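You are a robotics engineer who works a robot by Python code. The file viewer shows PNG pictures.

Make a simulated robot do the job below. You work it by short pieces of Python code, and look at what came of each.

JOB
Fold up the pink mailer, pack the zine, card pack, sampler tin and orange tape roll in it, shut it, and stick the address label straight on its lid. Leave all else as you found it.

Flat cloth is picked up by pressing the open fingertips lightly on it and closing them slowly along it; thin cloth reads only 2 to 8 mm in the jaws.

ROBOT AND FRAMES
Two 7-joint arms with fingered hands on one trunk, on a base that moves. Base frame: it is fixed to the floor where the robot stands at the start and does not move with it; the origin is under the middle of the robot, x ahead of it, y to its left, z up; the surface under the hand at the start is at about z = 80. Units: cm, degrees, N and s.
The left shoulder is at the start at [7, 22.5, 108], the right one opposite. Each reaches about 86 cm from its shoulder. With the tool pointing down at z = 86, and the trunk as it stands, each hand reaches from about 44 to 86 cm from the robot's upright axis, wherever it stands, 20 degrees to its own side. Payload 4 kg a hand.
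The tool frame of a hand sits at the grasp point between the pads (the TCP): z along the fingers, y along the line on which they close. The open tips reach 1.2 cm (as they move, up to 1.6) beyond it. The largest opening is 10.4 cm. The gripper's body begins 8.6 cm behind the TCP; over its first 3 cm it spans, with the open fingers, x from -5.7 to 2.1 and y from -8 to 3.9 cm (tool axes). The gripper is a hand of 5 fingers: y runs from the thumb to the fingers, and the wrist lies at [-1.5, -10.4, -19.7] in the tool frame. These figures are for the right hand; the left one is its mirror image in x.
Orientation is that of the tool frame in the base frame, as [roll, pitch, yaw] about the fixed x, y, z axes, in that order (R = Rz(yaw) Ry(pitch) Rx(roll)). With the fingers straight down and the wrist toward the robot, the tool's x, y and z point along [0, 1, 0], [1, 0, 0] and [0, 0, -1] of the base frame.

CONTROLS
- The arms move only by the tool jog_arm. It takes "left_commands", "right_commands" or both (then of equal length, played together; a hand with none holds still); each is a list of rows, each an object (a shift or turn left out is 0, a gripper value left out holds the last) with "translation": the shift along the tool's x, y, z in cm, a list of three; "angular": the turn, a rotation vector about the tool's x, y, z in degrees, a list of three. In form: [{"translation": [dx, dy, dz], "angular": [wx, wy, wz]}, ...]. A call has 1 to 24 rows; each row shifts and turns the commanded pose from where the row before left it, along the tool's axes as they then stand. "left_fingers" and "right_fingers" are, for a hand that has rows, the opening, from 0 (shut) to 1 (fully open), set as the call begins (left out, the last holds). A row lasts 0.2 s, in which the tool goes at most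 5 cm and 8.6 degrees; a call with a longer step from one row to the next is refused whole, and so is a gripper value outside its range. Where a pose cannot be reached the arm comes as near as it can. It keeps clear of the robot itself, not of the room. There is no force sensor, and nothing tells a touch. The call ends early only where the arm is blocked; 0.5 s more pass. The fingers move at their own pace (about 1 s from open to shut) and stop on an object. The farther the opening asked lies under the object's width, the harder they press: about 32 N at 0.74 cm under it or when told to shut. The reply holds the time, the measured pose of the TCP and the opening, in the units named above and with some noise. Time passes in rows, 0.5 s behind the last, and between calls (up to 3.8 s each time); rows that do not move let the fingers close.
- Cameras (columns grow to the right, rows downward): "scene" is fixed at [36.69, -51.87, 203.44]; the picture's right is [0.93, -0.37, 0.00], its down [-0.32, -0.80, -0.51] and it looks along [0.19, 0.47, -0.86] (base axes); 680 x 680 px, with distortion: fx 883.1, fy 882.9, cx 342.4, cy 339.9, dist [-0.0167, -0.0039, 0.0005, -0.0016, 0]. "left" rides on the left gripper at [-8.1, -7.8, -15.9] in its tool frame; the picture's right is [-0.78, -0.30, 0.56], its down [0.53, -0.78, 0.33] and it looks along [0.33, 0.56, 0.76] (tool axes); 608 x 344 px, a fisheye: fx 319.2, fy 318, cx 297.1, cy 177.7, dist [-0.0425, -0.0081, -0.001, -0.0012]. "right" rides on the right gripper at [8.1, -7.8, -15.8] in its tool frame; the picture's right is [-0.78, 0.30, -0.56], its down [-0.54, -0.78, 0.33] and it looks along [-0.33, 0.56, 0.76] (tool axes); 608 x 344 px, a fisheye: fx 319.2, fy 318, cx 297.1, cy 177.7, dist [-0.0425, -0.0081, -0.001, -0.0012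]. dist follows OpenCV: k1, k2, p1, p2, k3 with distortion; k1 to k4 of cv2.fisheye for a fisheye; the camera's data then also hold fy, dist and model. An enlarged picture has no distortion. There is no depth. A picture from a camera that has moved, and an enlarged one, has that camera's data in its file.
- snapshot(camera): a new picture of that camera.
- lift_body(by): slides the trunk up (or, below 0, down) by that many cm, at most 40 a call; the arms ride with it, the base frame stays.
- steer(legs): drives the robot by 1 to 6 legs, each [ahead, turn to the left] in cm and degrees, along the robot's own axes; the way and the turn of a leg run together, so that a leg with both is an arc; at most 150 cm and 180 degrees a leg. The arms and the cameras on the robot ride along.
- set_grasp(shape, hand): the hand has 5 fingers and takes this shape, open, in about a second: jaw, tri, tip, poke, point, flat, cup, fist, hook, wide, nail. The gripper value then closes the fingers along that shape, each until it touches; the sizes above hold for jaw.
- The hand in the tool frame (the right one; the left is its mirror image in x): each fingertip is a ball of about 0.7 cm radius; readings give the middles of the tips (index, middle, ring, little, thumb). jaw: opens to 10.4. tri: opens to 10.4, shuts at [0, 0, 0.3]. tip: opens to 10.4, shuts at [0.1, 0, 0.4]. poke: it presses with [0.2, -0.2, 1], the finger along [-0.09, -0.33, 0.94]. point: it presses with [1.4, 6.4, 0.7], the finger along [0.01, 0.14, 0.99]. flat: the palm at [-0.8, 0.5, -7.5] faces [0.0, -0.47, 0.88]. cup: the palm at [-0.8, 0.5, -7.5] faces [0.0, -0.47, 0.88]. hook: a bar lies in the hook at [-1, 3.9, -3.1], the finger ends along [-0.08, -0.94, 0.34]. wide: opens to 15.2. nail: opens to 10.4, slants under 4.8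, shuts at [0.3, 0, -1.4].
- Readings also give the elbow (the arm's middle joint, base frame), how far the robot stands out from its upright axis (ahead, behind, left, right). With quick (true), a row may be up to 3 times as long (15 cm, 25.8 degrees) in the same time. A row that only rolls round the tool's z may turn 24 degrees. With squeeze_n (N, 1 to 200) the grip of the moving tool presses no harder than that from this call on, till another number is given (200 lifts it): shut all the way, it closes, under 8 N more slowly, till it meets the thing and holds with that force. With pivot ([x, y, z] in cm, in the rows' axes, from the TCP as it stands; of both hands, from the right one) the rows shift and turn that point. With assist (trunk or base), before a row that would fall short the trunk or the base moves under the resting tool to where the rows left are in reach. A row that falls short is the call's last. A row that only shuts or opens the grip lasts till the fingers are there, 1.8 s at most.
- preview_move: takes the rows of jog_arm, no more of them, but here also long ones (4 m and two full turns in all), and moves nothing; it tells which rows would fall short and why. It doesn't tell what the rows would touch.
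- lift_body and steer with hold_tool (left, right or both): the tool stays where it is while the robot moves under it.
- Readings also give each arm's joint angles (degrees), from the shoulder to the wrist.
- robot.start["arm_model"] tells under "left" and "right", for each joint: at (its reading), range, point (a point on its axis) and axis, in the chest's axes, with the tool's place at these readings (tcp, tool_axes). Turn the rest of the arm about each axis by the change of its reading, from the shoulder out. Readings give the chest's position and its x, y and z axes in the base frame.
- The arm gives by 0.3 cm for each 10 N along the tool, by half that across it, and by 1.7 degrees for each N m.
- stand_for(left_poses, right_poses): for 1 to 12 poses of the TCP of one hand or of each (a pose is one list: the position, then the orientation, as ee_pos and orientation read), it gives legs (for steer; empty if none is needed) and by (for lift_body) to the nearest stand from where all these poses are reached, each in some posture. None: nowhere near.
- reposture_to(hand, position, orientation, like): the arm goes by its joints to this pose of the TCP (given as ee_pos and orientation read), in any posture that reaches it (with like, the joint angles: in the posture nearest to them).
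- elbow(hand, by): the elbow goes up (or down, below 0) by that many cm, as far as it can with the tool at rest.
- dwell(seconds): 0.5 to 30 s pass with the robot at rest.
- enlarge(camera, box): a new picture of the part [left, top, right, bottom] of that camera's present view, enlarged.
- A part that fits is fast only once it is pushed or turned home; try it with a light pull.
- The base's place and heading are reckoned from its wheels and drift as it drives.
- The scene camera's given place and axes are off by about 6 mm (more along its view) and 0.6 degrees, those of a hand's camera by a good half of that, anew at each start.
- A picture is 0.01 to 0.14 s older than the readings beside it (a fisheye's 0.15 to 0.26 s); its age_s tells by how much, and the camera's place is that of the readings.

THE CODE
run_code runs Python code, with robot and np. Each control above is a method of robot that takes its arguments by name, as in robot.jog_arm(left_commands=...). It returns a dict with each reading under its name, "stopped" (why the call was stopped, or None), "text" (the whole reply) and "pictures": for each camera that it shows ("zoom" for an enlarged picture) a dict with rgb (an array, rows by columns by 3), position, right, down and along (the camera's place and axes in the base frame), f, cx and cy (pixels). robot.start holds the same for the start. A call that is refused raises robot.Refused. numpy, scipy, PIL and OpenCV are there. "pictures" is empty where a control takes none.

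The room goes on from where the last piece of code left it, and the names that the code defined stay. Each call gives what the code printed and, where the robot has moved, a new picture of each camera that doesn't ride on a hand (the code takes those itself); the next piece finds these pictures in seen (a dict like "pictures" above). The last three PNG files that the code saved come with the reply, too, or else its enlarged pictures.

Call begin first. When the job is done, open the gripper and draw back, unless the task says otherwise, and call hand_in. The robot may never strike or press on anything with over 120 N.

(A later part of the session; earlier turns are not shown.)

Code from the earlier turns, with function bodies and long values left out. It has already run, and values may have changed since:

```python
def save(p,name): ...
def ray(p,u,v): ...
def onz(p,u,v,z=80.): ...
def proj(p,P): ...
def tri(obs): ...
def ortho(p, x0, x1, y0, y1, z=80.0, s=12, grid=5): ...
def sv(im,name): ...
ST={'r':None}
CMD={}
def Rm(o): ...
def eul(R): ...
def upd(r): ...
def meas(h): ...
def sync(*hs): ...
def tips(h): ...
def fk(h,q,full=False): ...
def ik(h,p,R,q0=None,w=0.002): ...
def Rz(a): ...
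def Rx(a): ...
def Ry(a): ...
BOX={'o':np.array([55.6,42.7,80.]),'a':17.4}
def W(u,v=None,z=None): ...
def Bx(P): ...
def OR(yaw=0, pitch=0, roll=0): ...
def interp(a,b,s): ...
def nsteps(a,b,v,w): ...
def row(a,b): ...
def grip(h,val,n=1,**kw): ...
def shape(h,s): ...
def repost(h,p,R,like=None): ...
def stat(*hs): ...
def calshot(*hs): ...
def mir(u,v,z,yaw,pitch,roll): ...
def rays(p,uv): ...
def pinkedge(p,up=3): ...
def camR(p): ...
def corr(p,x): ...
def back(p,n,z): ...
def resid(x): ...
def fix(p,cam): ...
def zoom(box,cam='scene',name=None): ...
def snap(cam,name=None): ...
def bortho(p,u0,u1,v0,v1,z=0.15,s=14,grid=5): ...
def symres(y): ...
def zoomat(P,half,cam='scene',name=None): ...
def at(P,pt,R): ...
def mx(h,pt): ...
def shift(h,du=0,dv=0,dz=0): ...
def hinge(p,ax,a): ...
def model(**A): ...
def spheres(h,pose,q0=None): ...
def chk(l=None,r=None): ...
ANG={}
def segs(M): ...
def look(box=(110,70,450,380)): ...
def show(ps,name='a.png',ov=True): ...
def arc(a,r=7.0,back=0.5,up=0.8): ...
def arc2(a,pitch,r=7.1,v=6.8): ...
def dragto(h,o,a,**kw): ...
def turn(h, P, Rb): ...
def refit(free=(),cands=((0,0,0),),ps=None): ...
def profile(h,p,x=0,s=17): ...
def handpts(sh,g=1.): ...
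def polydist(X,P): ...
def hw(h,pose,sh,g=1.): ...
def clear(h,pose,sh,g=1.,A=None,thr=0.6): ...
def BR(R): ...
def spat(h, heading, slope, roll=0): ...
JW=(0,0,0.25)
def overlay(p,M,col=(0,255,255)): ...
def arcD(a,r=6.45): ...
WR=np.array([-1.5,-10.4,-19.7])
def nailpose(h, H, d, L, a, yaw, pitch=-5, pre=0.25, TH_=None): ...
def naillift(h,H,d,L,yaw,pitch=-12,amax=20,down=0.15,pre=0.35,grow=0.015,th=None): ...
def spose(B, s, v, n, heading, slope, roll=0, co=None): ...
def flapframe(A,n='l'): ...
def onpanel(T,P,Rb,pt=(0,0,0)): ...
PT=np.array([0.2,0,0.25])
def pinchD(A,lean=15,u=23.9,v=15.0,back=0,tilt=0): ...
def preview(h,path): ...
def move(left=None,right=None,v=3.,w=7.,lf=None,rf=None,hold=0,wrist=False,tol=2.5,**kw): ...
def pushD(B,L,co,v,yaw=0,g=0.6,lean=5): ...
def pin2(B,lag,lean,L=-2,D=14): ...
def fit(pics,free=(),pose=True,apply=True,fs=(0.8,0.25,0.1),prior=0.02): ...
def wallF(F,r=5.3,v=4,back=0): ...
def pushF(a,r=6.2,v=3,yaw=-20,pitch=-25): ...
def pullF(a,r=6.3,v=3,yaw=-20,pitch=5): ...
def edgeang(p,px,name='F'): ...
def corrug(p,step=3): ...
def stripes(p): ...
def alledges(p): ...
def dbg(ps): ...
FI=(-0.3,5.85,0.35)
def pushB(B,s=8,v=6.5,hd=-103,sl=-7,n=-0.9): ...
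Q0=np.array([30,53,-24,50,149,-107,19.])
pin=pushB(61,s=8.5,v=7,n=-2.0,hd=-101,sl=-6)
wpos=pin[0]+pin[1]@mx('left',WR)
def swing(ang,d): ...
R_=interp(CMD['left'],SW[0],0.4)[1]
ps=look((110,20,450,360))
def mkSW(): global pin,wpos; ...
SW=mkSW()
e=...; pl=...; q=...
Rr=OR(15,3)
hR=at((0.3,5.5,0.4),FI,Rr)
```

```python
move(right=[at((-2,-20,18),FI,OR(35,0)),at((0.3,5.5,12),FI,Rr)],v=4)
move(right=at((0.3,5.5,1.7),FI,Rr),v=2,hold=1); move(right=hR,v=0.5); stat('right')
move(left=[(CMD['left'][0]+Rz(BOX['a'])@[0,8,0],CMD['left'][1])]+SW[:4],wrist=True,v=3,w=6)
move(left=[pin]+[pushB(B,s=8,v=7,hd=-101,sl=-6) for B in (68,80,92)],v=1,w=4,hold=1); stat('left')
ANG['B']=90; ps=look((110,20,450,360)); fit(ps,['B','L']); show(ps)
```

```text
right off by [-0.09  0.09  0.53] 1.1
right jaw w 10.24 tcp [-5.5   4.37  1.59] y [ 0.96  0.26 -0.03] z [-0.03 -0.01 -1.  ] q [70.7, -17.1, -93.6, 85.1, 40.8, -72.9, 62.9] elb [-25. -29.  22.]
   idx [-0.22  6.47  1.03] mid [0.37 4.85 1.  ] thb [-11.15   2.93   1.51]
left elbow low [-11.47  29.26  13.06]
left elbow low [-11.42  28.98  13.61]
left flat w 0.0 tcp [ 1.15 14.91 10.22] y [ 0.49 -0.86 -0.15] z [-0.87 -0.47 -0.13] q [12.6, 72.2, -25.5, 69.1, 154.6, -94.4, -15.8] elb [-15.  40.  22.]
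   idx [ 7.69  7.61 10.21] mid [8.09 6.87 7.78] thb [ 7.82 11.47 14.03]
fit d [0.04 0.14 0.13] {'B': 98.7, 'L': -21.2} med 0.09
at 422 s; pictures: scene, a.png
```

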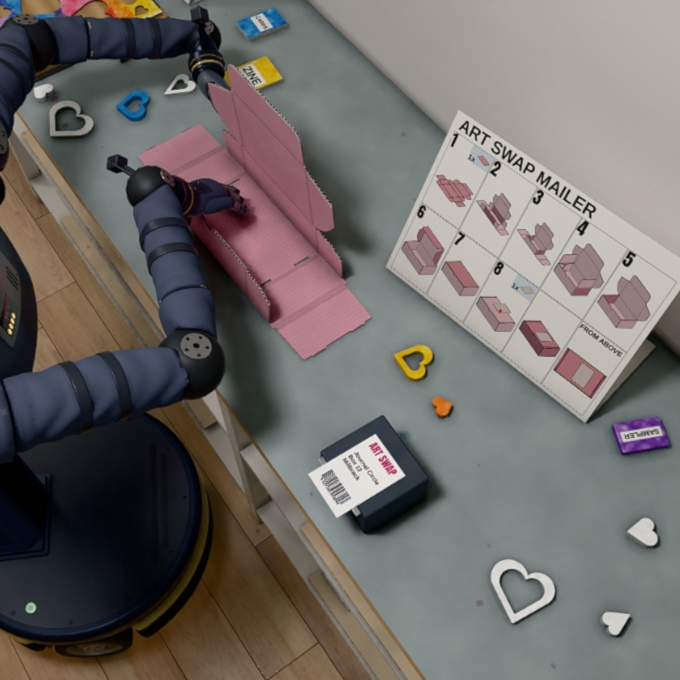

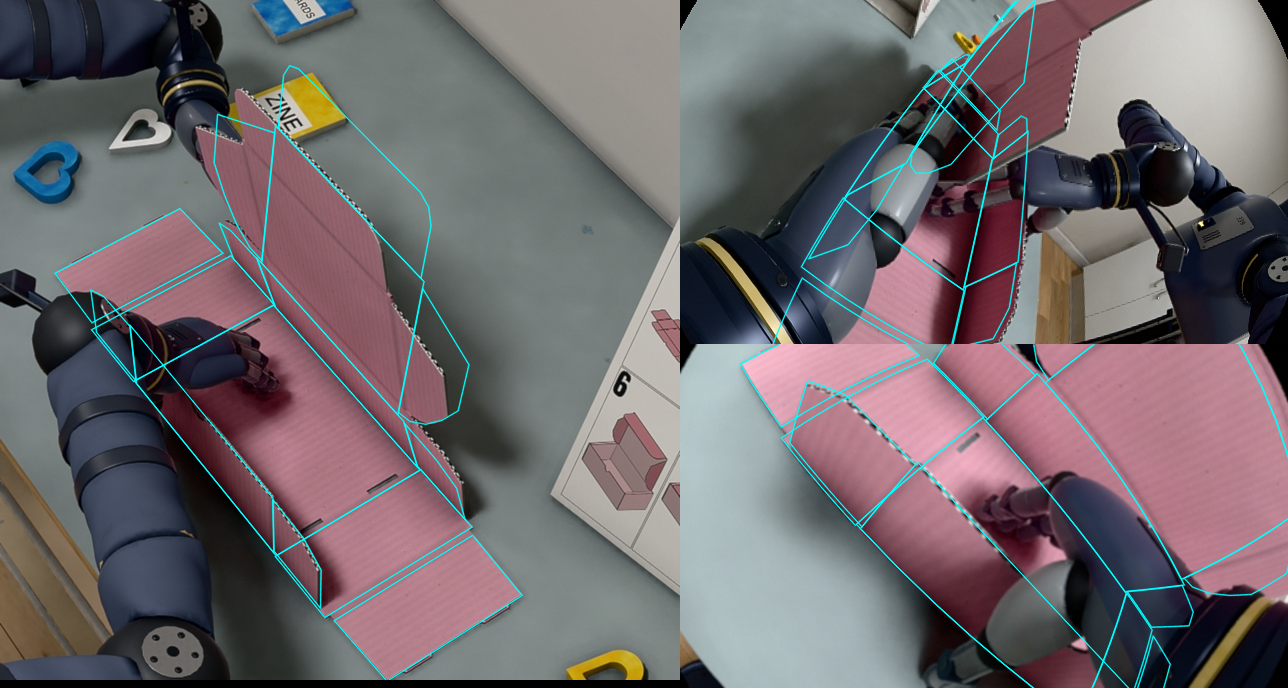

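```python
def gfit(ps,free,grids,**kw):
    # coarse grid first, then local fit
    import itertools
    E=[]
    for p in ps:
        try: d=rays(p,alledges(p)[::3])@camR(p).T
        except Exception: continue
        E.append((np.array(p['position']),d/np.linalg.norm(d,axis=1)[:,None]))
    best=None
    for c in itertools.product(*grids):
        S=BOX['o']+segs(model(**dict(ANG,**dict(zip(free,c)))))@Rz(BOX['a']).T; cost=0
        for o,d in E:
            a=S[:,0]-o; e=S[:,1]-S[:,0]; ad=d@a.T; ed=d@e.T
            ae=(a*e).sum(1)[None]-ad*ed; ee=(e*e).sum(1)[None]-ed*ed+1e-9; aa=(a*a).sum(1)[None]-ad*ad
            t=np.clip(-ae/ee,0,1); cost+=np.log1p(np.maximum((aa+2*t*ae+t*t*ee).min(1),0)/0.09).sum()
        if best is None or cost<best[0]: best=(cost,c)
    ANG.update(zip(free,best[1])); fit(ps,free,fs=(0.25,0.1),**kw)
gfit(ps,['B','L'],[range(80,105,3),range(-12,13,3)])
pb=lambda B:pushB(B,s=7.6,v=7,hd=-103,sl=-7)
move(left=[pb(B) for B in (100,110,118)],v=0.8,w=4,hold=3); stat('left')
move(left=[pb(B) for B in (108,98,88,76)],v=0.5,w=3,hold=3)
ps=look((110,20,450,360)); gfit(ps,['B','L'],[range(74,105,3),range(-12,13,3)]); show(ps)
```

```text
fit d [-0.01 -0.01 -0.04] {'B': 93.7, 'L': -0.9} med 0.08
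left flat w 9.62 tcp [-2.37 15.13  6.55] y [ 0.51 -0.86  0.04] z [-0.73 -0.45 -0.51] q [-24.6, 71.9, 11.8, 87.2, 143.2, -79.9, -33.0] elb [-21.  43.  23.]
   idx [3.49 7.72 9.13] mid [4.8  7.12 6.98] thb [ 2.15 11.45 12.65]
fit d [ 0.02 -0.   -0.02] {'B': 81.4, 'L': -0.5} med 0.06
at 430 s; pictures: scene, a.png
```

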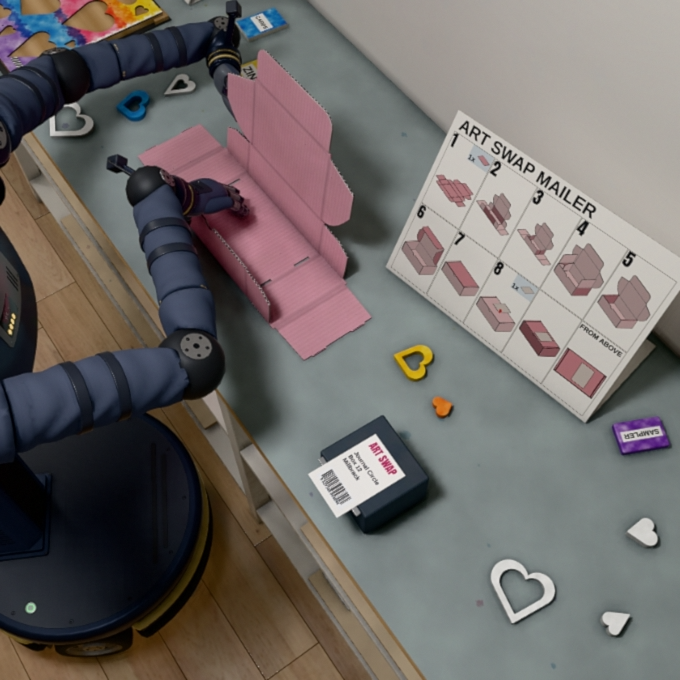

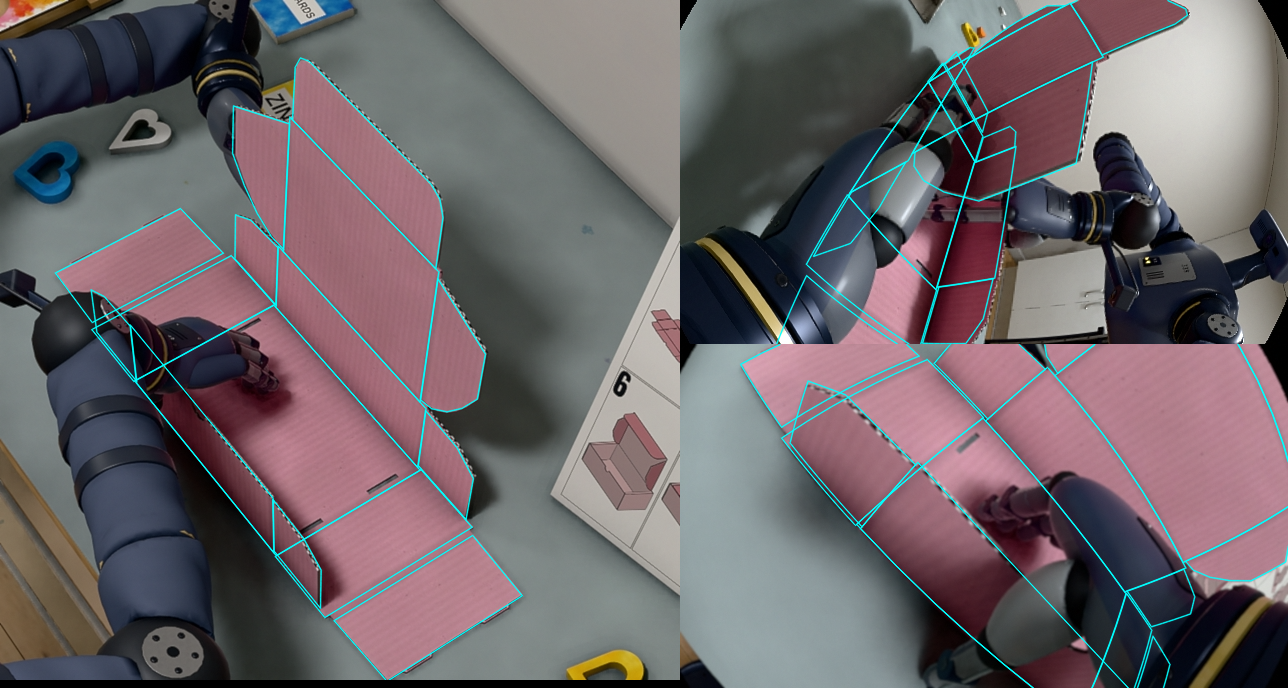

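```python
for B in (126,130): print(B,{k:v for k,v in clear('right',meas('right'),'jaw',1,dict(ANG,B=B,L=2),1.5).items() if k[0] in 'BLTD'},{k:v for k,v in clear('left',pb(B),'flat',1,dict(ANG,B=B),1.5).items() if k[0] not in 'BLTD'})
move(left=[pb(B) for B in (88,100,110,120,127)],v=0.8,w=4,hold=3); stat('left')
move(left=[pb(B) for B in (118,108,98,88,80)],v=0.5,w=3,hold=3)
ps=look((110,20,450,360)); gfit(ps,['B','L'],[range(74,105,3),range(-12,13,3)]); show(ps)
```

```text
126 {'B:mid': 1.2, 'B:rng': 0.7, 'B:lit': 1.4, 'L:idx': 1.4, 'L:mid': 0.8, 'L:rng': 0.5, 'L:lit': 0.5, 'L:palm': 0.1, 'T:wrist': 0.4} {}
130 {'B:mid': 0.8, 'B:rng': 0.3, 'B:lit': 0.9, 'L:idx': 0.4, 'L:mid': -0.1, 'L:rng': -0.4, 'L:lit': -0.4, 'L:palm': -0.8, 'L:wrist': 0.1, 'T:wrist': -1.4} {}
left flat w 0.01 tcp [-3.46 15.04  4.91] y [ 0.49 -0.86  0.12] z [-0.64 -0.45 -0.62] q [-28.5, 64.0, 21.6, 92.3, 132.8, -79.3, -34.9] elb [-24.  43.  20.]
   idx [2.22 7.55 8.63] mid [3.65 6.99 6.75] thb [-0.05 11.22 11.8 ]
fit d [-0.    0.02 -0.02] {'B': 92.0, 'L': 0.9} med 0.07
at 440 s; pictures: scene, a.png
```

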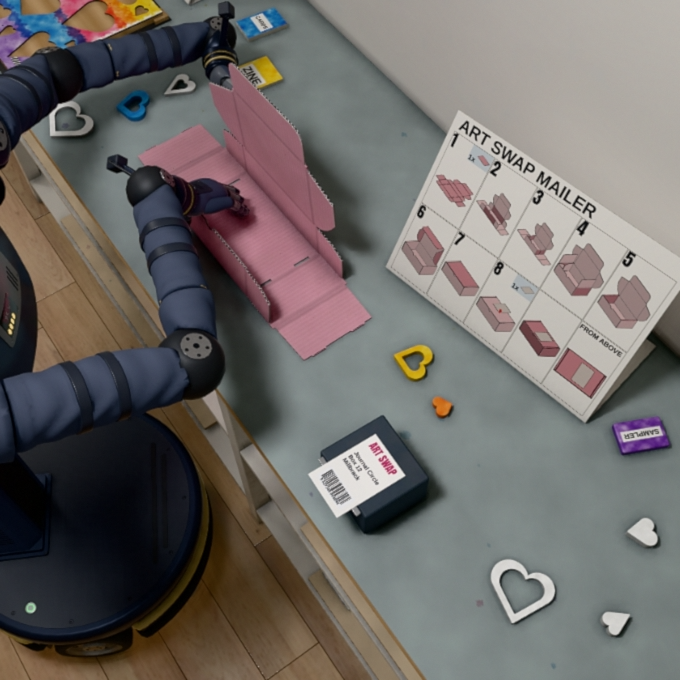

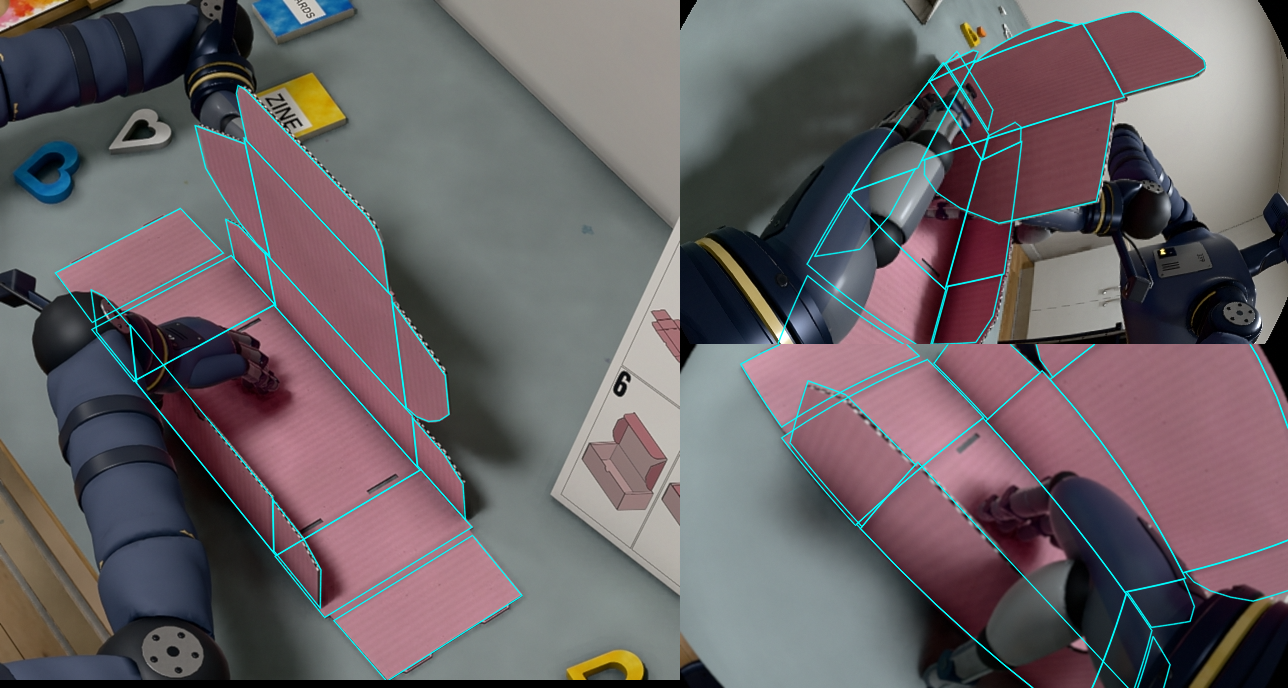

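```python
wpos=CMD['left'][0]+CMD['left'][1]@mx('left',WR); pin=CMD['left']
move(left=[swing(20,(0,1,2)),swing(50,(-2,5,6)),swing(60,(-8,12,10))],wrist=True,w=6)
shape('left','jaw'); grip('left',0.4,3)
def pinchD(A,lean=0,u=23.9,v=15.0,back=0,tw=0):
    y=np.array([0,0,-1.]); z=np.array([0,-1.,0]); Rb=Rx(tw)@Rz(lean)@np.array([np.cross(y,z),y,z]).T
    return onpanel(flapframe(A),(u,v,0.1),Rb,PT+[0,0,back])
ps=look((110,20,450,360)); gfit(ps,['B','L','Dl'],[range(86,95,2),range(-3,4,3),range(4,17,4)]); stat('left')
path=[pinchD(ANG,5,back=9),pinchD(ANG,5)]+[pinchD(dict(ANG,Dl=D),5,tw=t) for D,t in((0,-10),(-12,-18),(-26,-22))]
for pl in path: q,e=ik('left',*pl,Q0); print(np.round(q),round(e,1),Bx(pl[0]+pl[1]@mx('left',WR)))
for s in (0.25,0.5,0.75): print(clear('left',interp(CMD['left'],path[0],s),'jaw',0.4,None,2))
```

```text
fit d [-0.01 -0.03  0.06] {'B': 92.1, 'L': 0.7, 'Dl': 9.0} med 0.06
left jaw w 4.2 tcp [17.82 24.95 21.3 ] y [ 0.96 -0.07 -0.27] z [-0.06 -1.    0.05] q [-18.1, 62.9, 37.5, 73.0, 137.4, -62.0, 27.1] elb [-22.  42.  19.]
   idx [20.67 24.47 21.13] mid [20.16 24.35 19.52] thb [15.14 24.86 22.12]
[-22.  21.  60. 104. 118. -62.  18.] 0.0 [-8.55 41.68 11.97]
[-19.  18.  49. 114. 107. -51.  25.] 0.0 [-7.18 32.83 12.82]
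[-15.  33.  44.  98. 124. -65.  16.] 0.0 [ 0.08 36.27 13.17]
[ -7.  49.  27.  78. 140. -80.   6.] 0.0 [ 8.7  37.21 13.59]
[ 18.  60.  -7.  57. 152. -97.  -4.] 0.0 [16.59 35.49 13.98]
{}
{}
{}
at 446 s; pictures: scene, 542_zoom.png
```

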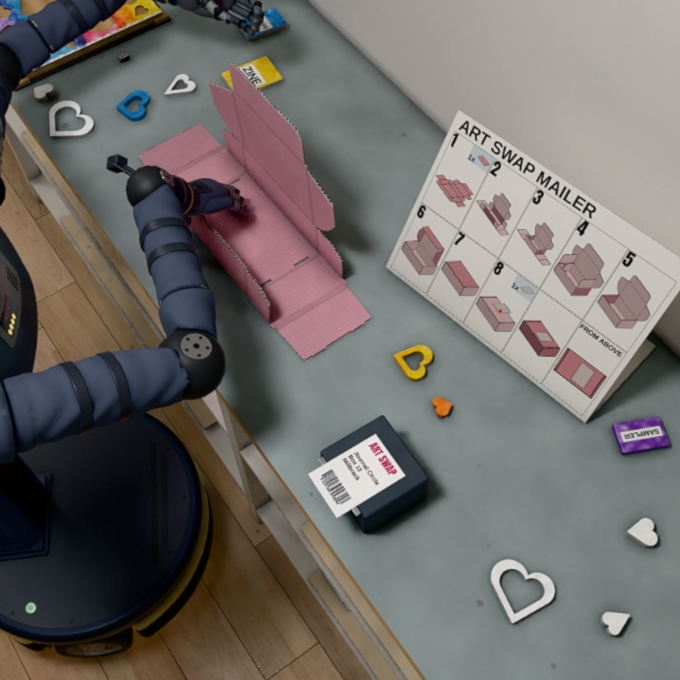

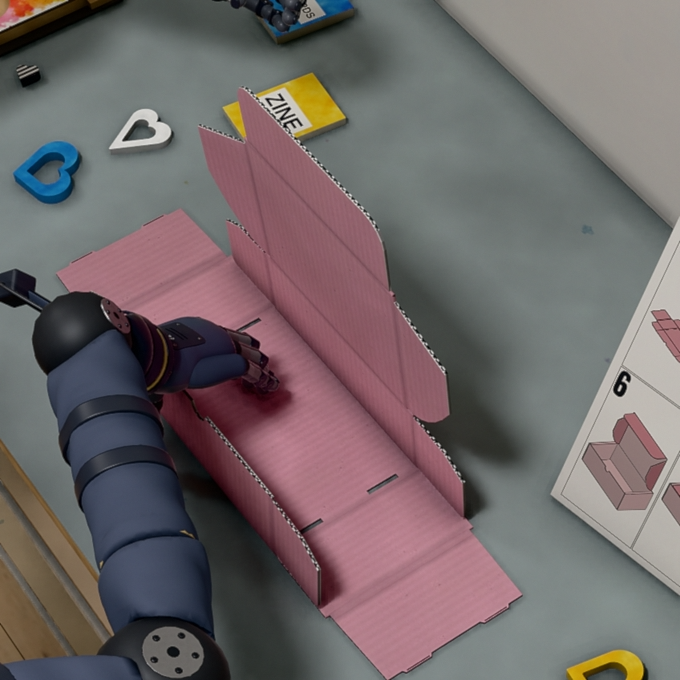

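```python
move(left=path[0],wrist=True); move(left=path[1],v=1.5,hold=1); grip('left',0,3,squeeze_n=25)
A=dict(ANG,B=90,L=0)
move(left=[pinchD(dict(A,Dl=D),5,tw=t) for D,t in((0,-10),(-12,-18),(-25,-22))],v=0.6,w=4,hold=2)
ps=look((110,20,450,360)); A0=dict(ANG); gfit(ps,['B','Dl'],[range(80,97,3),range(-32,5,4)]); 
move(left=[pinchD(dict(A,B=89,Dl=D),5,tw=t) for D,t in((-15,-10),(-5,0))],v=0.6,w=4)
grip('left',0.4,3); move(left=(CMD['left'][0]-CMD['left'][1][:,2]*9,CMD['left'][1]),v=2,hold=2)
ps=look((110,20,450,360)); gfit(ps,['B','L','Dl'],[range(76,97,3),range(-6,7,3),range(-15,12,5)]); show(ps)
```

```text
left elbow low [-38.76  35.88   7.53]
left elbow low [-37.94  35.25   7.07]
left elbow low [-14.18  33.44  14.5 ]
fit d [0.29 0.31 1.35] {'B': 91.8, 'Dl': -14.0} med 0.09
left elbow low [-30.78  38.52   9.79]
left elbow low [-30.4   39.76  10.81]
fit d [-0.01 -0.13 -0.13] {'B': 93.3, 'L': -5.4, 'Dl': -1.8} med 0.07
at 462 s; pictures: scene, a.png
```

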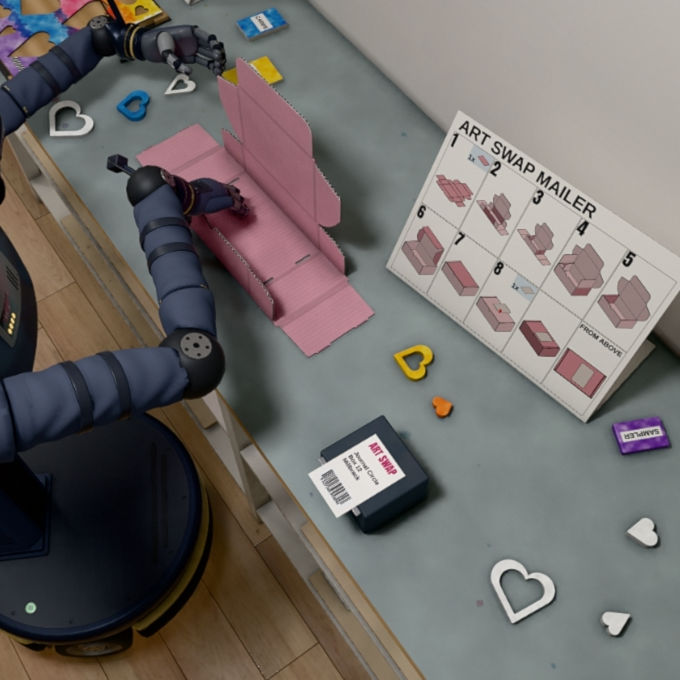

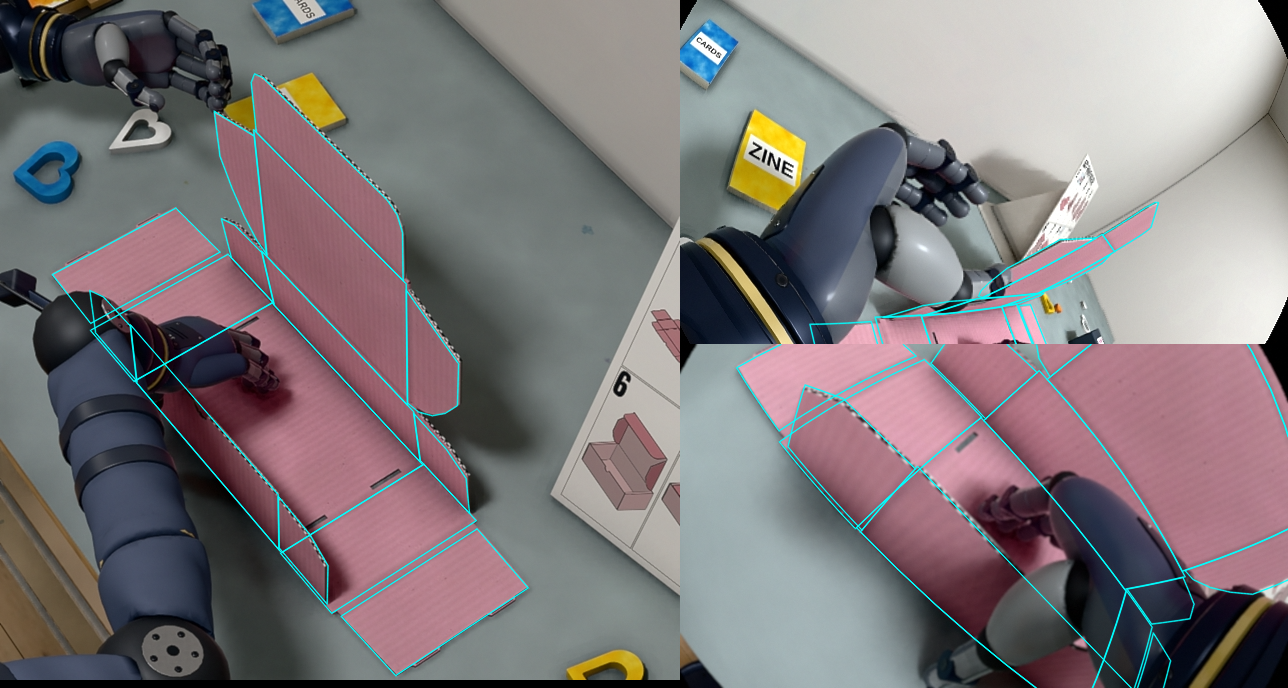

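```python
move(right=shift('right',dz=10)); move(right=[(W(-9,-8,16),OR(20,0))],left=(W(-2,30,22),OR(-40,-15)),wrist=True)
r=upd(robot.steer(legs=[[0,16]],hold_tool='both')); sync()
move(right=[(W(-8,-22,20),OR(40,-5))],left=(W(-6,24,20),OR(-40,-5)),wrist=True)
r=upd(robot.steer(legs=[[0,14],[-4,0]],hold_tool='both')); upd(robot.lift_body(by=8,hold_tool='both')); sync(); print(r['robot x, y, heading'],Bx(ST['r']['chest position'])); stat()
ps=look((110,20,450,360)); gfit(ps,['B','L','F'],[range(84,97,2),range(-8,5,2),range(90,101,3)]); show(ps); print(BOX)
```

```text
[2.96, 26.24, 14.3] [-55.56  -0.6   40.04]
left jaw w 4.17 tcp [-5.76 24.03 19.89] y [ 0.76 -0.64  0.08] z [ 0.06 -0.05 -1.  ] q [-58.9, 108.1, 51.4, 118.8, 89.5, -36.4, 6.6] elb [-37.  52.  45.]
   idx [-4.   21.77 19.73] mid [-2.91 23.17 19.72] thb [-7.92 25.85 19.34]
right jaw w 10.27 tcp [ -7.72 -21.94  19.72] y [0.76 0.64 0.09] z [ 0.07  0.05 -1.  ] q [77.1, 71.4, -78.2, 124.1, 76.4, -50.9, 14.8] elb [-37. -54.  38.]
   idx [ -3.81 -17.78  19.84] mid [ -2.46 -18.98  19.9 ] thb [-12.19 -25.61  18.94]
fit d [ 0.01 -0.05  0.11] {'B': 92.7, 'L': -4.6, 'F': 95.7} med 0.07
{'o': array([56.34, 41.13, 80.03]), 'a': np.float64(15.058454603604662)}
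at 477 s; pictures: scene, a.png
```

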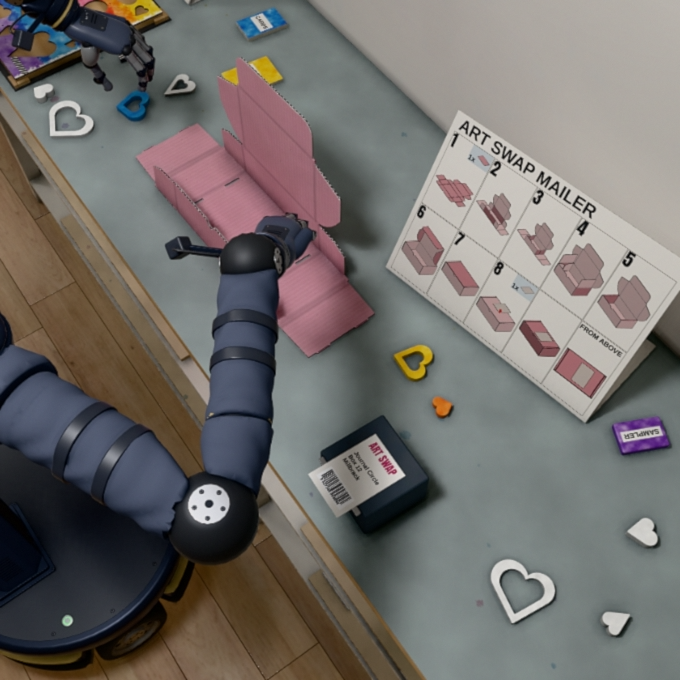

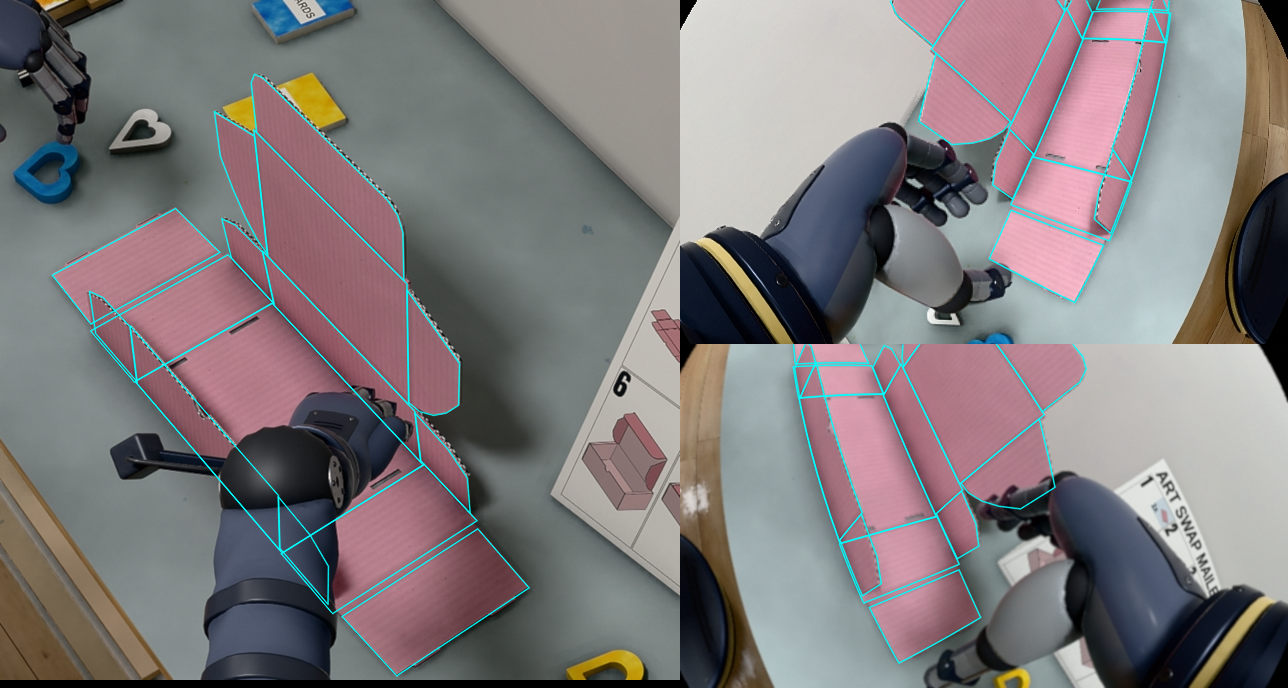

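```python
move(left=(W(-6,36,26),OR(-30,-5))); stat('left')
q,e=ik('left',*CMD['left'],np.array([40,60,-30,110,70,-70,20.])); print(q,e)
repost('left',*CMD['left'],like=q); stat('left')
ps=look((110,20,450,360)); fit(ps,['B','L','F'])
```

```text
left jaw w 4.17 tcp [-6.14 36.08 26.11] y [ 0.86 -0.5   0.08] z [ 0.07 -0.04 -1.  ] q [-39.1, 93.6, 46.3, 111.6, 99.5, -53.9, -6.2] elb [-44.  55.  42.]
   idx [-4.02 34.16 25.96] mid [-3.13 35.57 25.93] thb [-8.57 37.5  25.55]
[ 34.97  83.05 -21.81 111.31  93.02 -62.64  -5.12] 0.0012204329149667012
left jaw w 4.17 tcp [-6.05 35.89 26.06] y [ 0.86 -0.5   0.09] z [ 0.07 -0.05 -1.  ] q [-53.6, 93.4, 64.5, 111.1, 99.7, -57.3, -5.3] elb [-44.  55.  40.]
   idx [-3.93 33.98 25.92] mid [-3.05 35.39 25.9 ] thb [-8.49 37.3  25.49]
fit d [-0.09  0.23 -0.12] {'B': 91.5, 'L': -3.3, 'F': 96.3} med 0.07
at 482 s; pictures: scene, 581_zoom.png
```

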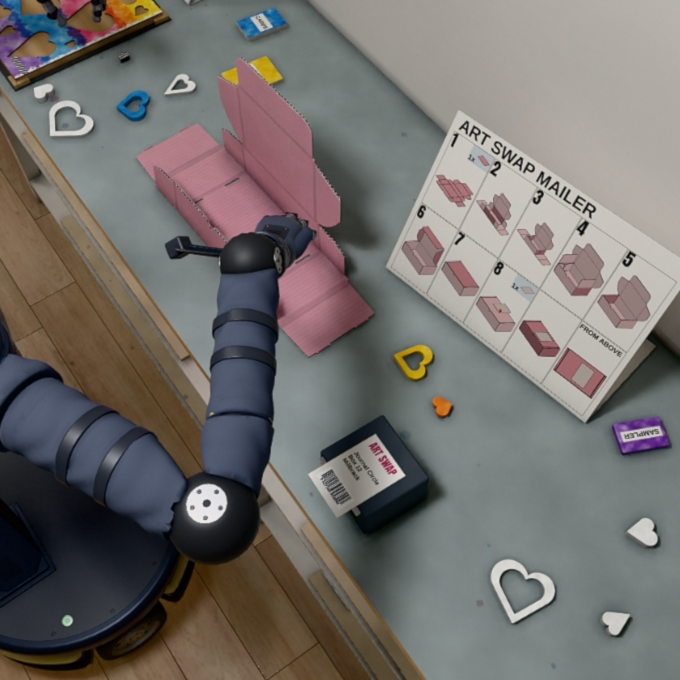

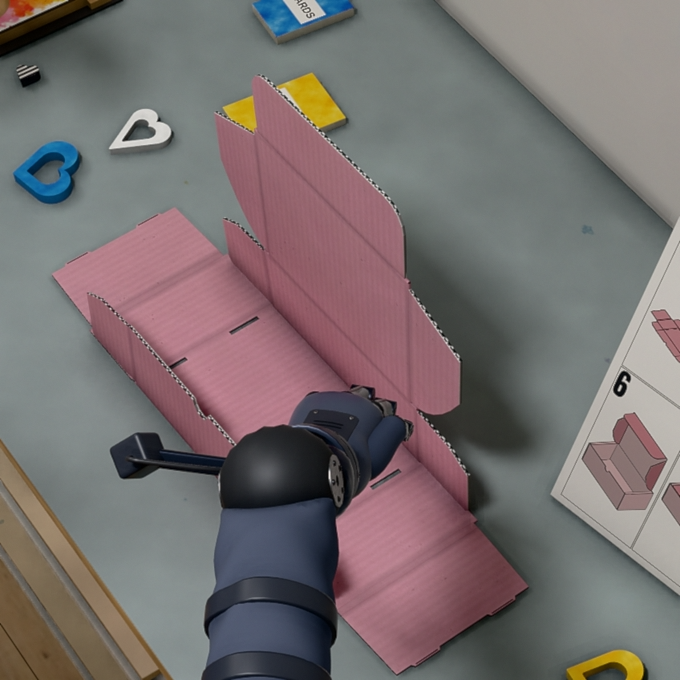

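```python
upd(robot.elbow(hand='left',by=-12)); stat('left')
move(left=(W(-8,22,16),OR(-20,-5))); stat('left')
```

```text
left jaw w 4.17 tcp [-6.03 35.64 26.07] y [ 0.86 -0.49  0.09] z [ 0.08 -0.05 -1.  ] q [-53.6, 93.4, 64.5, 111.1, 99.7, -57.3, -5.3] elb [-44.  54.  40.]
   idx [-3.91 33.73 25.94] mid [-3.03 35.14 25.91] thb [-8.48 37.04 25.49]
left jaw w 4.17 tcp [-8.01 22.14 15.91] y [ 0.93 -0.35  0.08] z [ 0.08 -0.02 -1.  ] q [-51.6, 114.0, 37.3, 131.0, 50.5, -40.3, 62.7] elb [-36.  51.  47.]
   idx [-5.6  20.61 15.74] mid [-4.97 22.14 15.74] thb [-10.65  23.14  15.36]
at 484 s; pictures: scene
```

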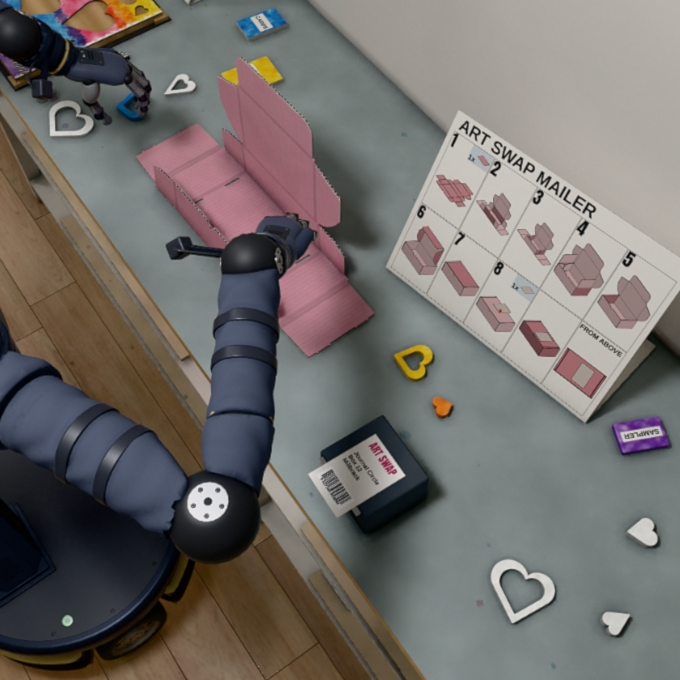

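```python
move(left=[(W(-6,36,26),OR(-25,-5)),(W(-10,48,26),OR(-15,-5))]); stat('left')
upd(robot.elbow(hand='left',by=-14)); stat('left')
```

```text
left jaw w 4.17 tcp [-9.93 48.21 25.89] y [ 0.96 -0.26  0.09] z [ 0.08 -0.02 -1.  ] q [-13.9, 71.0, 40.4, 106.6, 84.3, -77.6, -9.2] elb [-49.  53.  30.]
   idx [-7.39 46.9  25.73] mid [-6.9  48.49 25.73] thb [-12.66  48.96  25.33]
left jaw w 4.17 tcp [-9.89 48.2  25.88] y [ 0.96 -0.26  0.09] z [ 0.09 -0.02 -1.  ] q [27.5, 39.8, 36.6, 106.5, 53.9, -115.1, -23.2] elb [-35.  43.  18.]
   idx [-7.35 46.89 25.73] mid [-6.85 48.47 25.73] thb [-12.6   48.94  25.31]
at 489 s; pictures: scene
```

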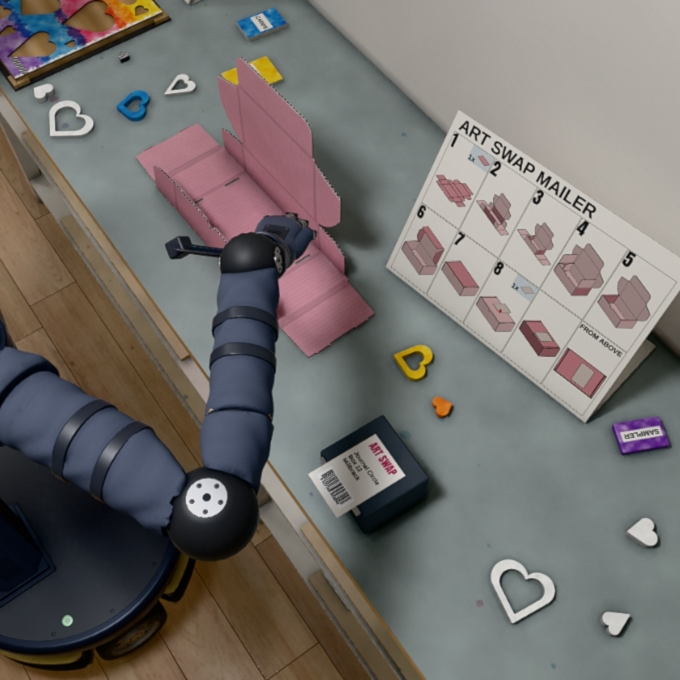

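```python
move(left=(W(-8,20,16),OR(-10,-5)),wrist=True); stat('left')
def holdR(u=-1.7,v=-5,yaw=88,z=0.3,h='right'):
    s=1 if h=='right' else -1; R=OR(s*yaw)
    move(**{h:at((u,v,12),JW,R)}); move(**{h:at((u,v,1.7),JW,R)},hold=1); move(**{h:at((u,v,z),JW,R)},v=0.5)
print(clear('right',at((-1.7,-5,1),JW,OR(88)),'jaw',1,None,1.5))
holdR()
MI=np.array(ST['r']['left_fingertips'][:2]).mean(0); print(MI)
R_=OR(0,0)
move(left=[at((-5,7,11),MI,R_),at((-5,7,6.2),MI,R_)],v=2); move(left=at((-8.35,7,6.2),MI,R_),v=0.6,hold=1); stat('left')
move(left=at((-5,7,6.2),MI,R_),v=1)
R2=OR(0,-22); print(clear('left',at((7.5,7,6.2),MI,R2),'jaw',0.4,dict(ANG,B=82),0.5)); chk(at((7.5,7,6.2),MI,R2))
ps=look((110,20,450,360)); gfit(ps,['F'],[range(80,99,2)]); show(ps)
```

```text
left elbow low [-37.63  37.89  13.53]
left jaw w 4.17 tcp [-7.97 20.31 15.76] y [ 0.98 -0.18  0.09] z [ 0.09 -0.01 -1.  ] q [17.8, 30.7, -11.1, 133.1, 28.1, -97.5, 21.9] elb [-38.  38.  14.]
   idx [-5.33 19.22 15.61] mid [-4.97 20.85 15.61] thb [-10.75  20.83  15.19]
{'base:idx': 0.6, 'base:idxT': -0.1, 'base:mid': 0.7, 'base:midT': -0.1, 'base:rng': 1.1, 'base:rngT': 0.3, 'base:thb': 1.0, 'base:thbT': 0.1, 'Sr:thb': 1.2, 'Sr:thbT': 0.3, 'table:idx': 0.8, 'table:idxT': 0.1, 'table:mid': 0.9, 'table:midT': 0.0, 'table:rng': 1.3, 'table:rngT': 0.4, 'table:thb': 1.2, 'table:thbT': 0.2}
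right off by [ 0.13 -0.07  0.71] 0.9
[0.23 2.8  0.4 ]
left elbow low [-36.29  27.8    9.91]
left elbow low [-38.3   28.86   9.31]
left jaw w 4.26 tcp [-11.31   6.84   6.5 ] y [ 1.   -0.01  0.01] z [ 0.01  0.   -1.  ] q [15.0, 15.1, -38.4, 126.1, -2.9, -99.7, 40.4] elb [-38.  29.   9.]
   idx [-8.54  6.23  6.12] mid [-8.47  7.89  6.11] thb [-14.16   6.87   6.17]
left elbow low [-36.27  28.05   9.69]
{'B:idx': 0.0, 'B:idxT': -0.0, 'B:mid': -0.5, 'B:midT': -0.0, 'B:rng': -0.2, 'B:rngT': 0.2, 'L:idx': 0.2, 'L:mid': -0.6, 'L:rng': -0.4, 'Dl:rng': 0.1}
gap 5.4 (9, 5) | L [ 23  14 -39 102 -14 -66  45] 0.0 low 5.9 | R [ 68  28 -90  77 102 -49 -52] 0.0 low 5.6
fit d [ 0.12 -0.02  0.07] {'F': 83.5} med 0.10
at 502 s; pictures: scene, a.png
```

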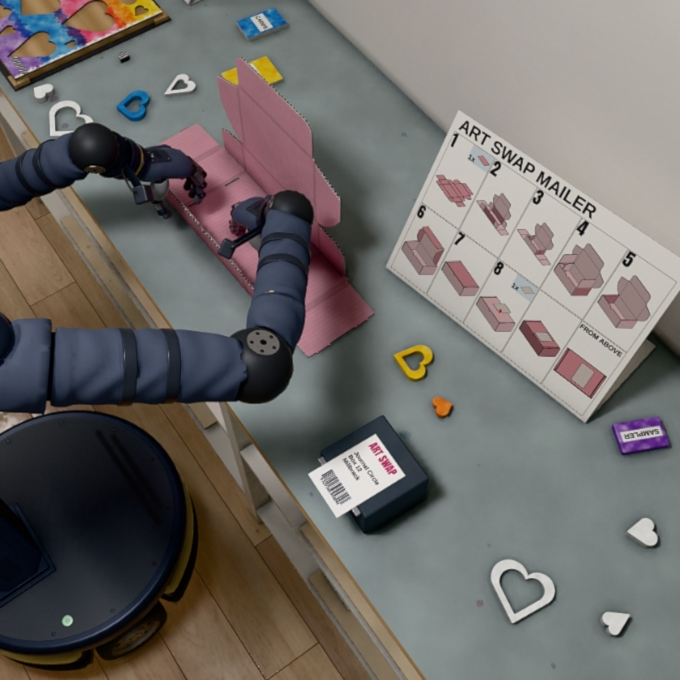

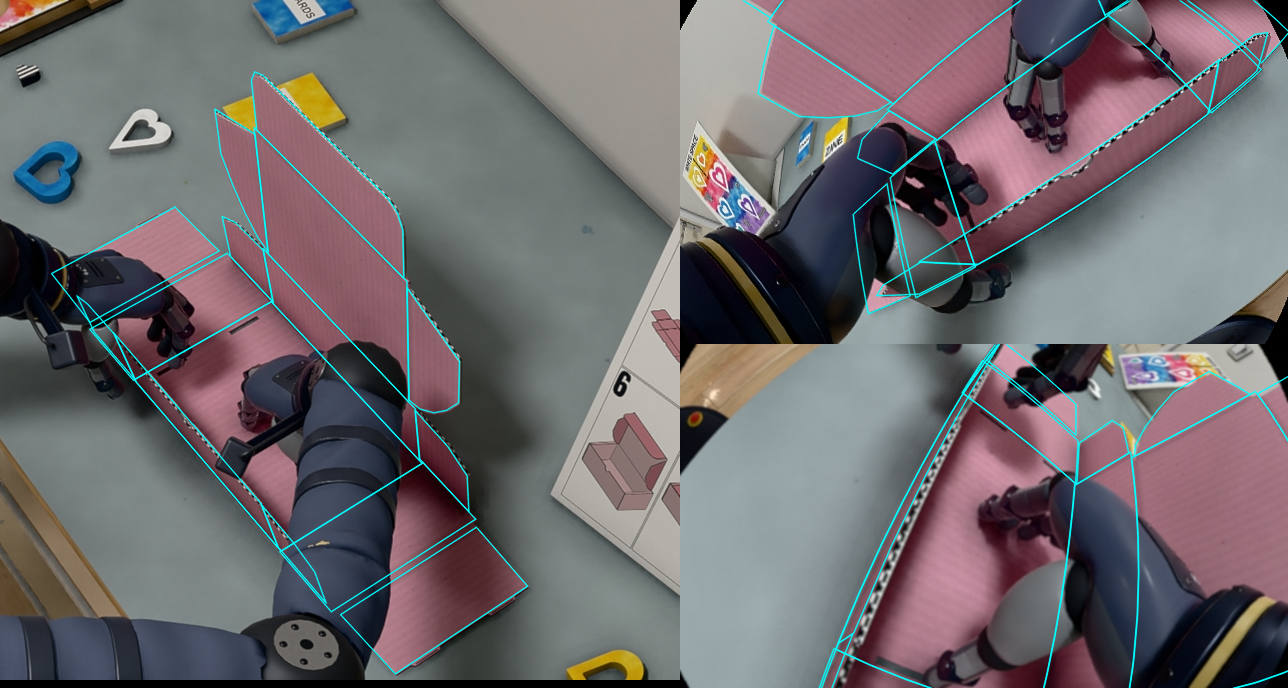

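```python
upd(robot.elbow(hand='left',by=12))
TB=np.array(ST['r']['left_fingertips'][4])
move(left=at((-5.68,7,6.1),TB,R_),v=0.6,hold=1); stat('left')
move(left=at((-10,7,6.2),TB,R_),v=1); move(left=at((-8,7,12),TB,R_),v=2)
move(left=[at((3,6.5,10),MI,R2),at((4.5,6.5,6.2),MI,R2)],v=2); move(left=at((6.85,6.5,6.2),MI,R2),v=0.4,hold=2); stat('left')
ps=look((110,20,450,360)); gfit(ps,['B','L'],[range(76,95,2),range(-8,5,2)])
move(left=at((4,6.5,6.4),MI,R2),v=0.4); move(left=[at((2,8,13),MI,R2),(W(-6,22,16),OR(-20,-10))],v=2,hold=1)
ps=look((110,20,450,360)); gfit(ps,['B','L','F'],[range(80,95,2),range(-8,5,2),range(82,97,2)]); show(ps)
```

```text
left jaw w 4.13 tcp [-2.83  7.03  6.25] y [ 1.   -0.01  0.  ] z [ 0.  0. -1.] q [51.4, 31.9, -70.2, 110.1, 23.9, -85.0, 69.5] elb [-25.  37.  23.]
   idx [-0.06  6.41  5.87] mid [0.01 8.07 5.85] thb [-5.73  7.04  5.92]
left jaw w 4.21 tcp [4.   6.32 5.33] y [ 0.93 -0.01  0.38] z [ 0.38 -0.   -0.93] q [49.2, 30.3, -76.2, 102.9, -2.9, -71.5, 79.3] elb [-25.  37.  21.]
   idx [6.71 5.7  6.01] mid [6.78 7.36 6.01] thb [1.53 6.36 4.  ]
fit d [ 0.1  -0.2   0.02] {'B': 84.7, 'L': -5.7} med 0.21
fit d [-0.17  0.02  0.15] {'B': 82.9, 'L': -3.7, 'F': 95.1} med 0.12
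at 519 s; pictures: scene, a.png
```

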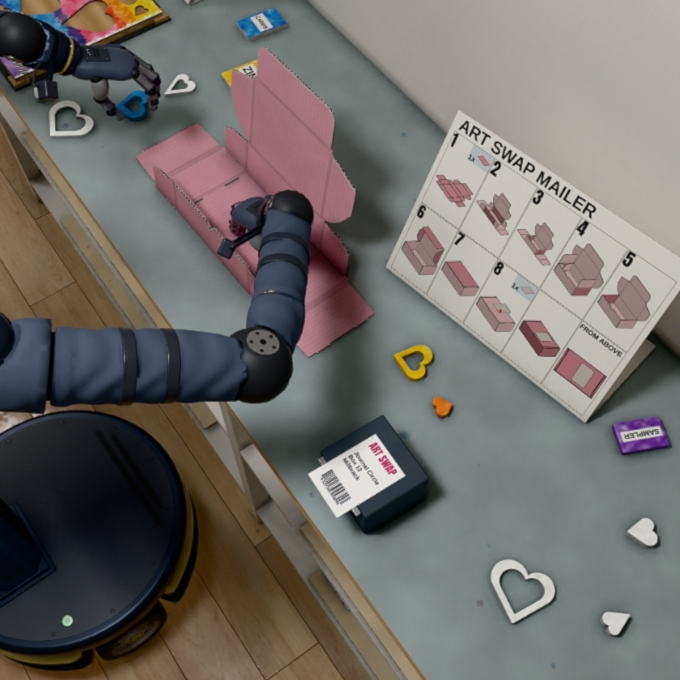

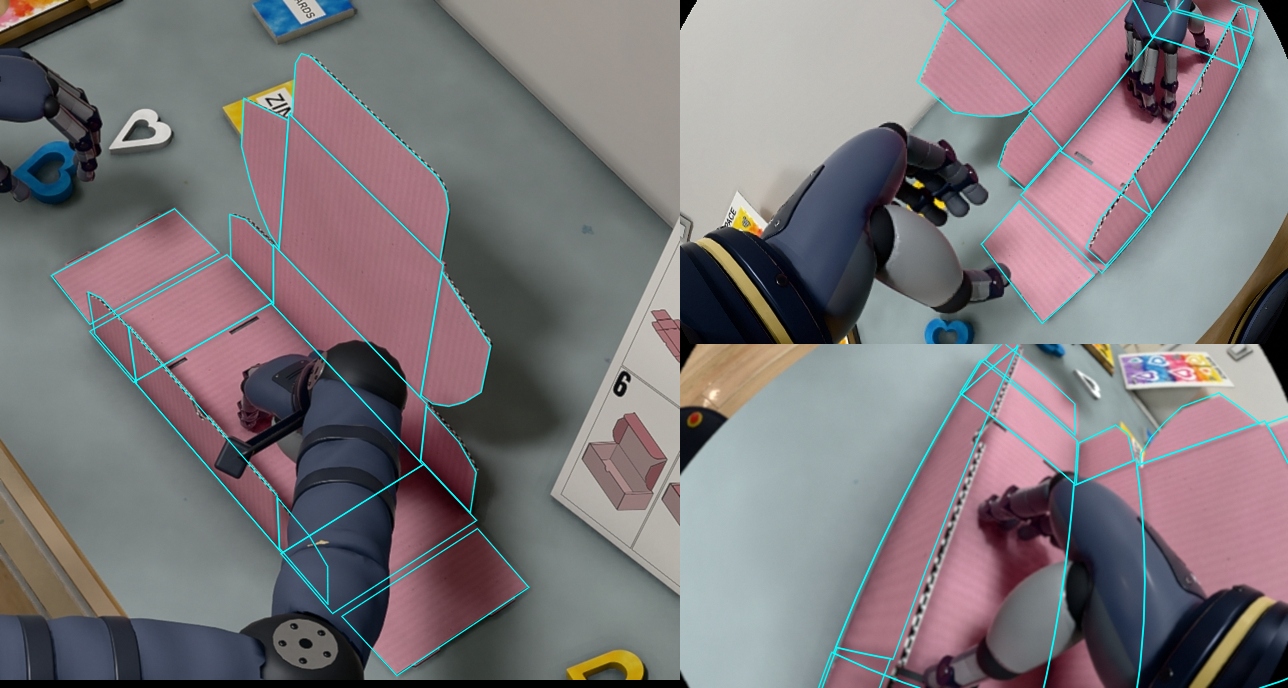

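```python
def earpt(name,e,r,z,off=0.88):
    d=1 if name[0]=='B' else -1; s=1 if name[1]=='l' else -1
    T=(hinge([7.45,0,0.1],[0,-1,0],ANG['B']) if d>0 else hinge([-7.45,0,0.1],[0,1,0],ANG['F']))@hinge([0,s*11.3,0.1],[s,0,0],e)
    return (T@[d*(7.45+z),s*(11.3+r),0.1-off,1])[:3]
grip('left',0.35,3); IXJ=np.array(ST['r']['left_fingertips'][0]); print(IXJ)
A=dict(ANG,B=88,L=-3); sB=ANG['B']; ANG['B']=88
def earB(e,h='left',r=5.6,z=4.2,ro=35,yaw=0):
    s=1 if h=='left' else -1
    return at(earpt('B'+h[0],e,r,z),IXJ*[s,1,1],OR(-s*yaw,0,-s*ro))
for e,ro in ((-8,38),(0,38),(20,38),(45,35),(70,30),(90,30),(118,30)):
    pl=earB(e,ro=ro); X,r_,N=hw('left',pl,'jaw',0.35); print(e,'low %.1f'%(X[:,2]-r_).min(),clear('left',pl,'jaw',0.35,dict(A,Bl=e),0.5))
chk(pl); ANG['B']=sB
```

```text
[-0.52  2.49  0.39]
-8 low 1.7 {'Bl:idx': 0.2, 'Bl:idxT': 0.0, 'Bl:mid': 0.5, 'Bl:midT': -0.1}
0 low 1.7 {'Bl:idx': 0.3, 'Bl:idxT': 0.0, 'Bl:midT': 0.0}
20 low 1.8 {'Bl:idx': 0.4, 'Bl:idxT': -0.0, 'Bl:midT': 0.5}
45 low 2.0 {'Bl:idx': 0.5, 'Bl:idxT': -0.0}
70 low 2.3 {'Bl:idx': 0.4, 'Bl:idxT': -0.0}
90 low 2.4 {'Bl:idx': 0.3, 'Bl:idxT': -0.0}
118 low 2.4 {'Bl:idx': 0.1, 'Bl:idxT': -0.0}
gap 12.2 (9, 5) | L [ 44  47 -65 105  39 -44  72] 0.0 low 8.4 | R [ 68  28 -90  76 102 -49 -52] 0.0 low 5.6
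at 522 s; pictures: scene
```

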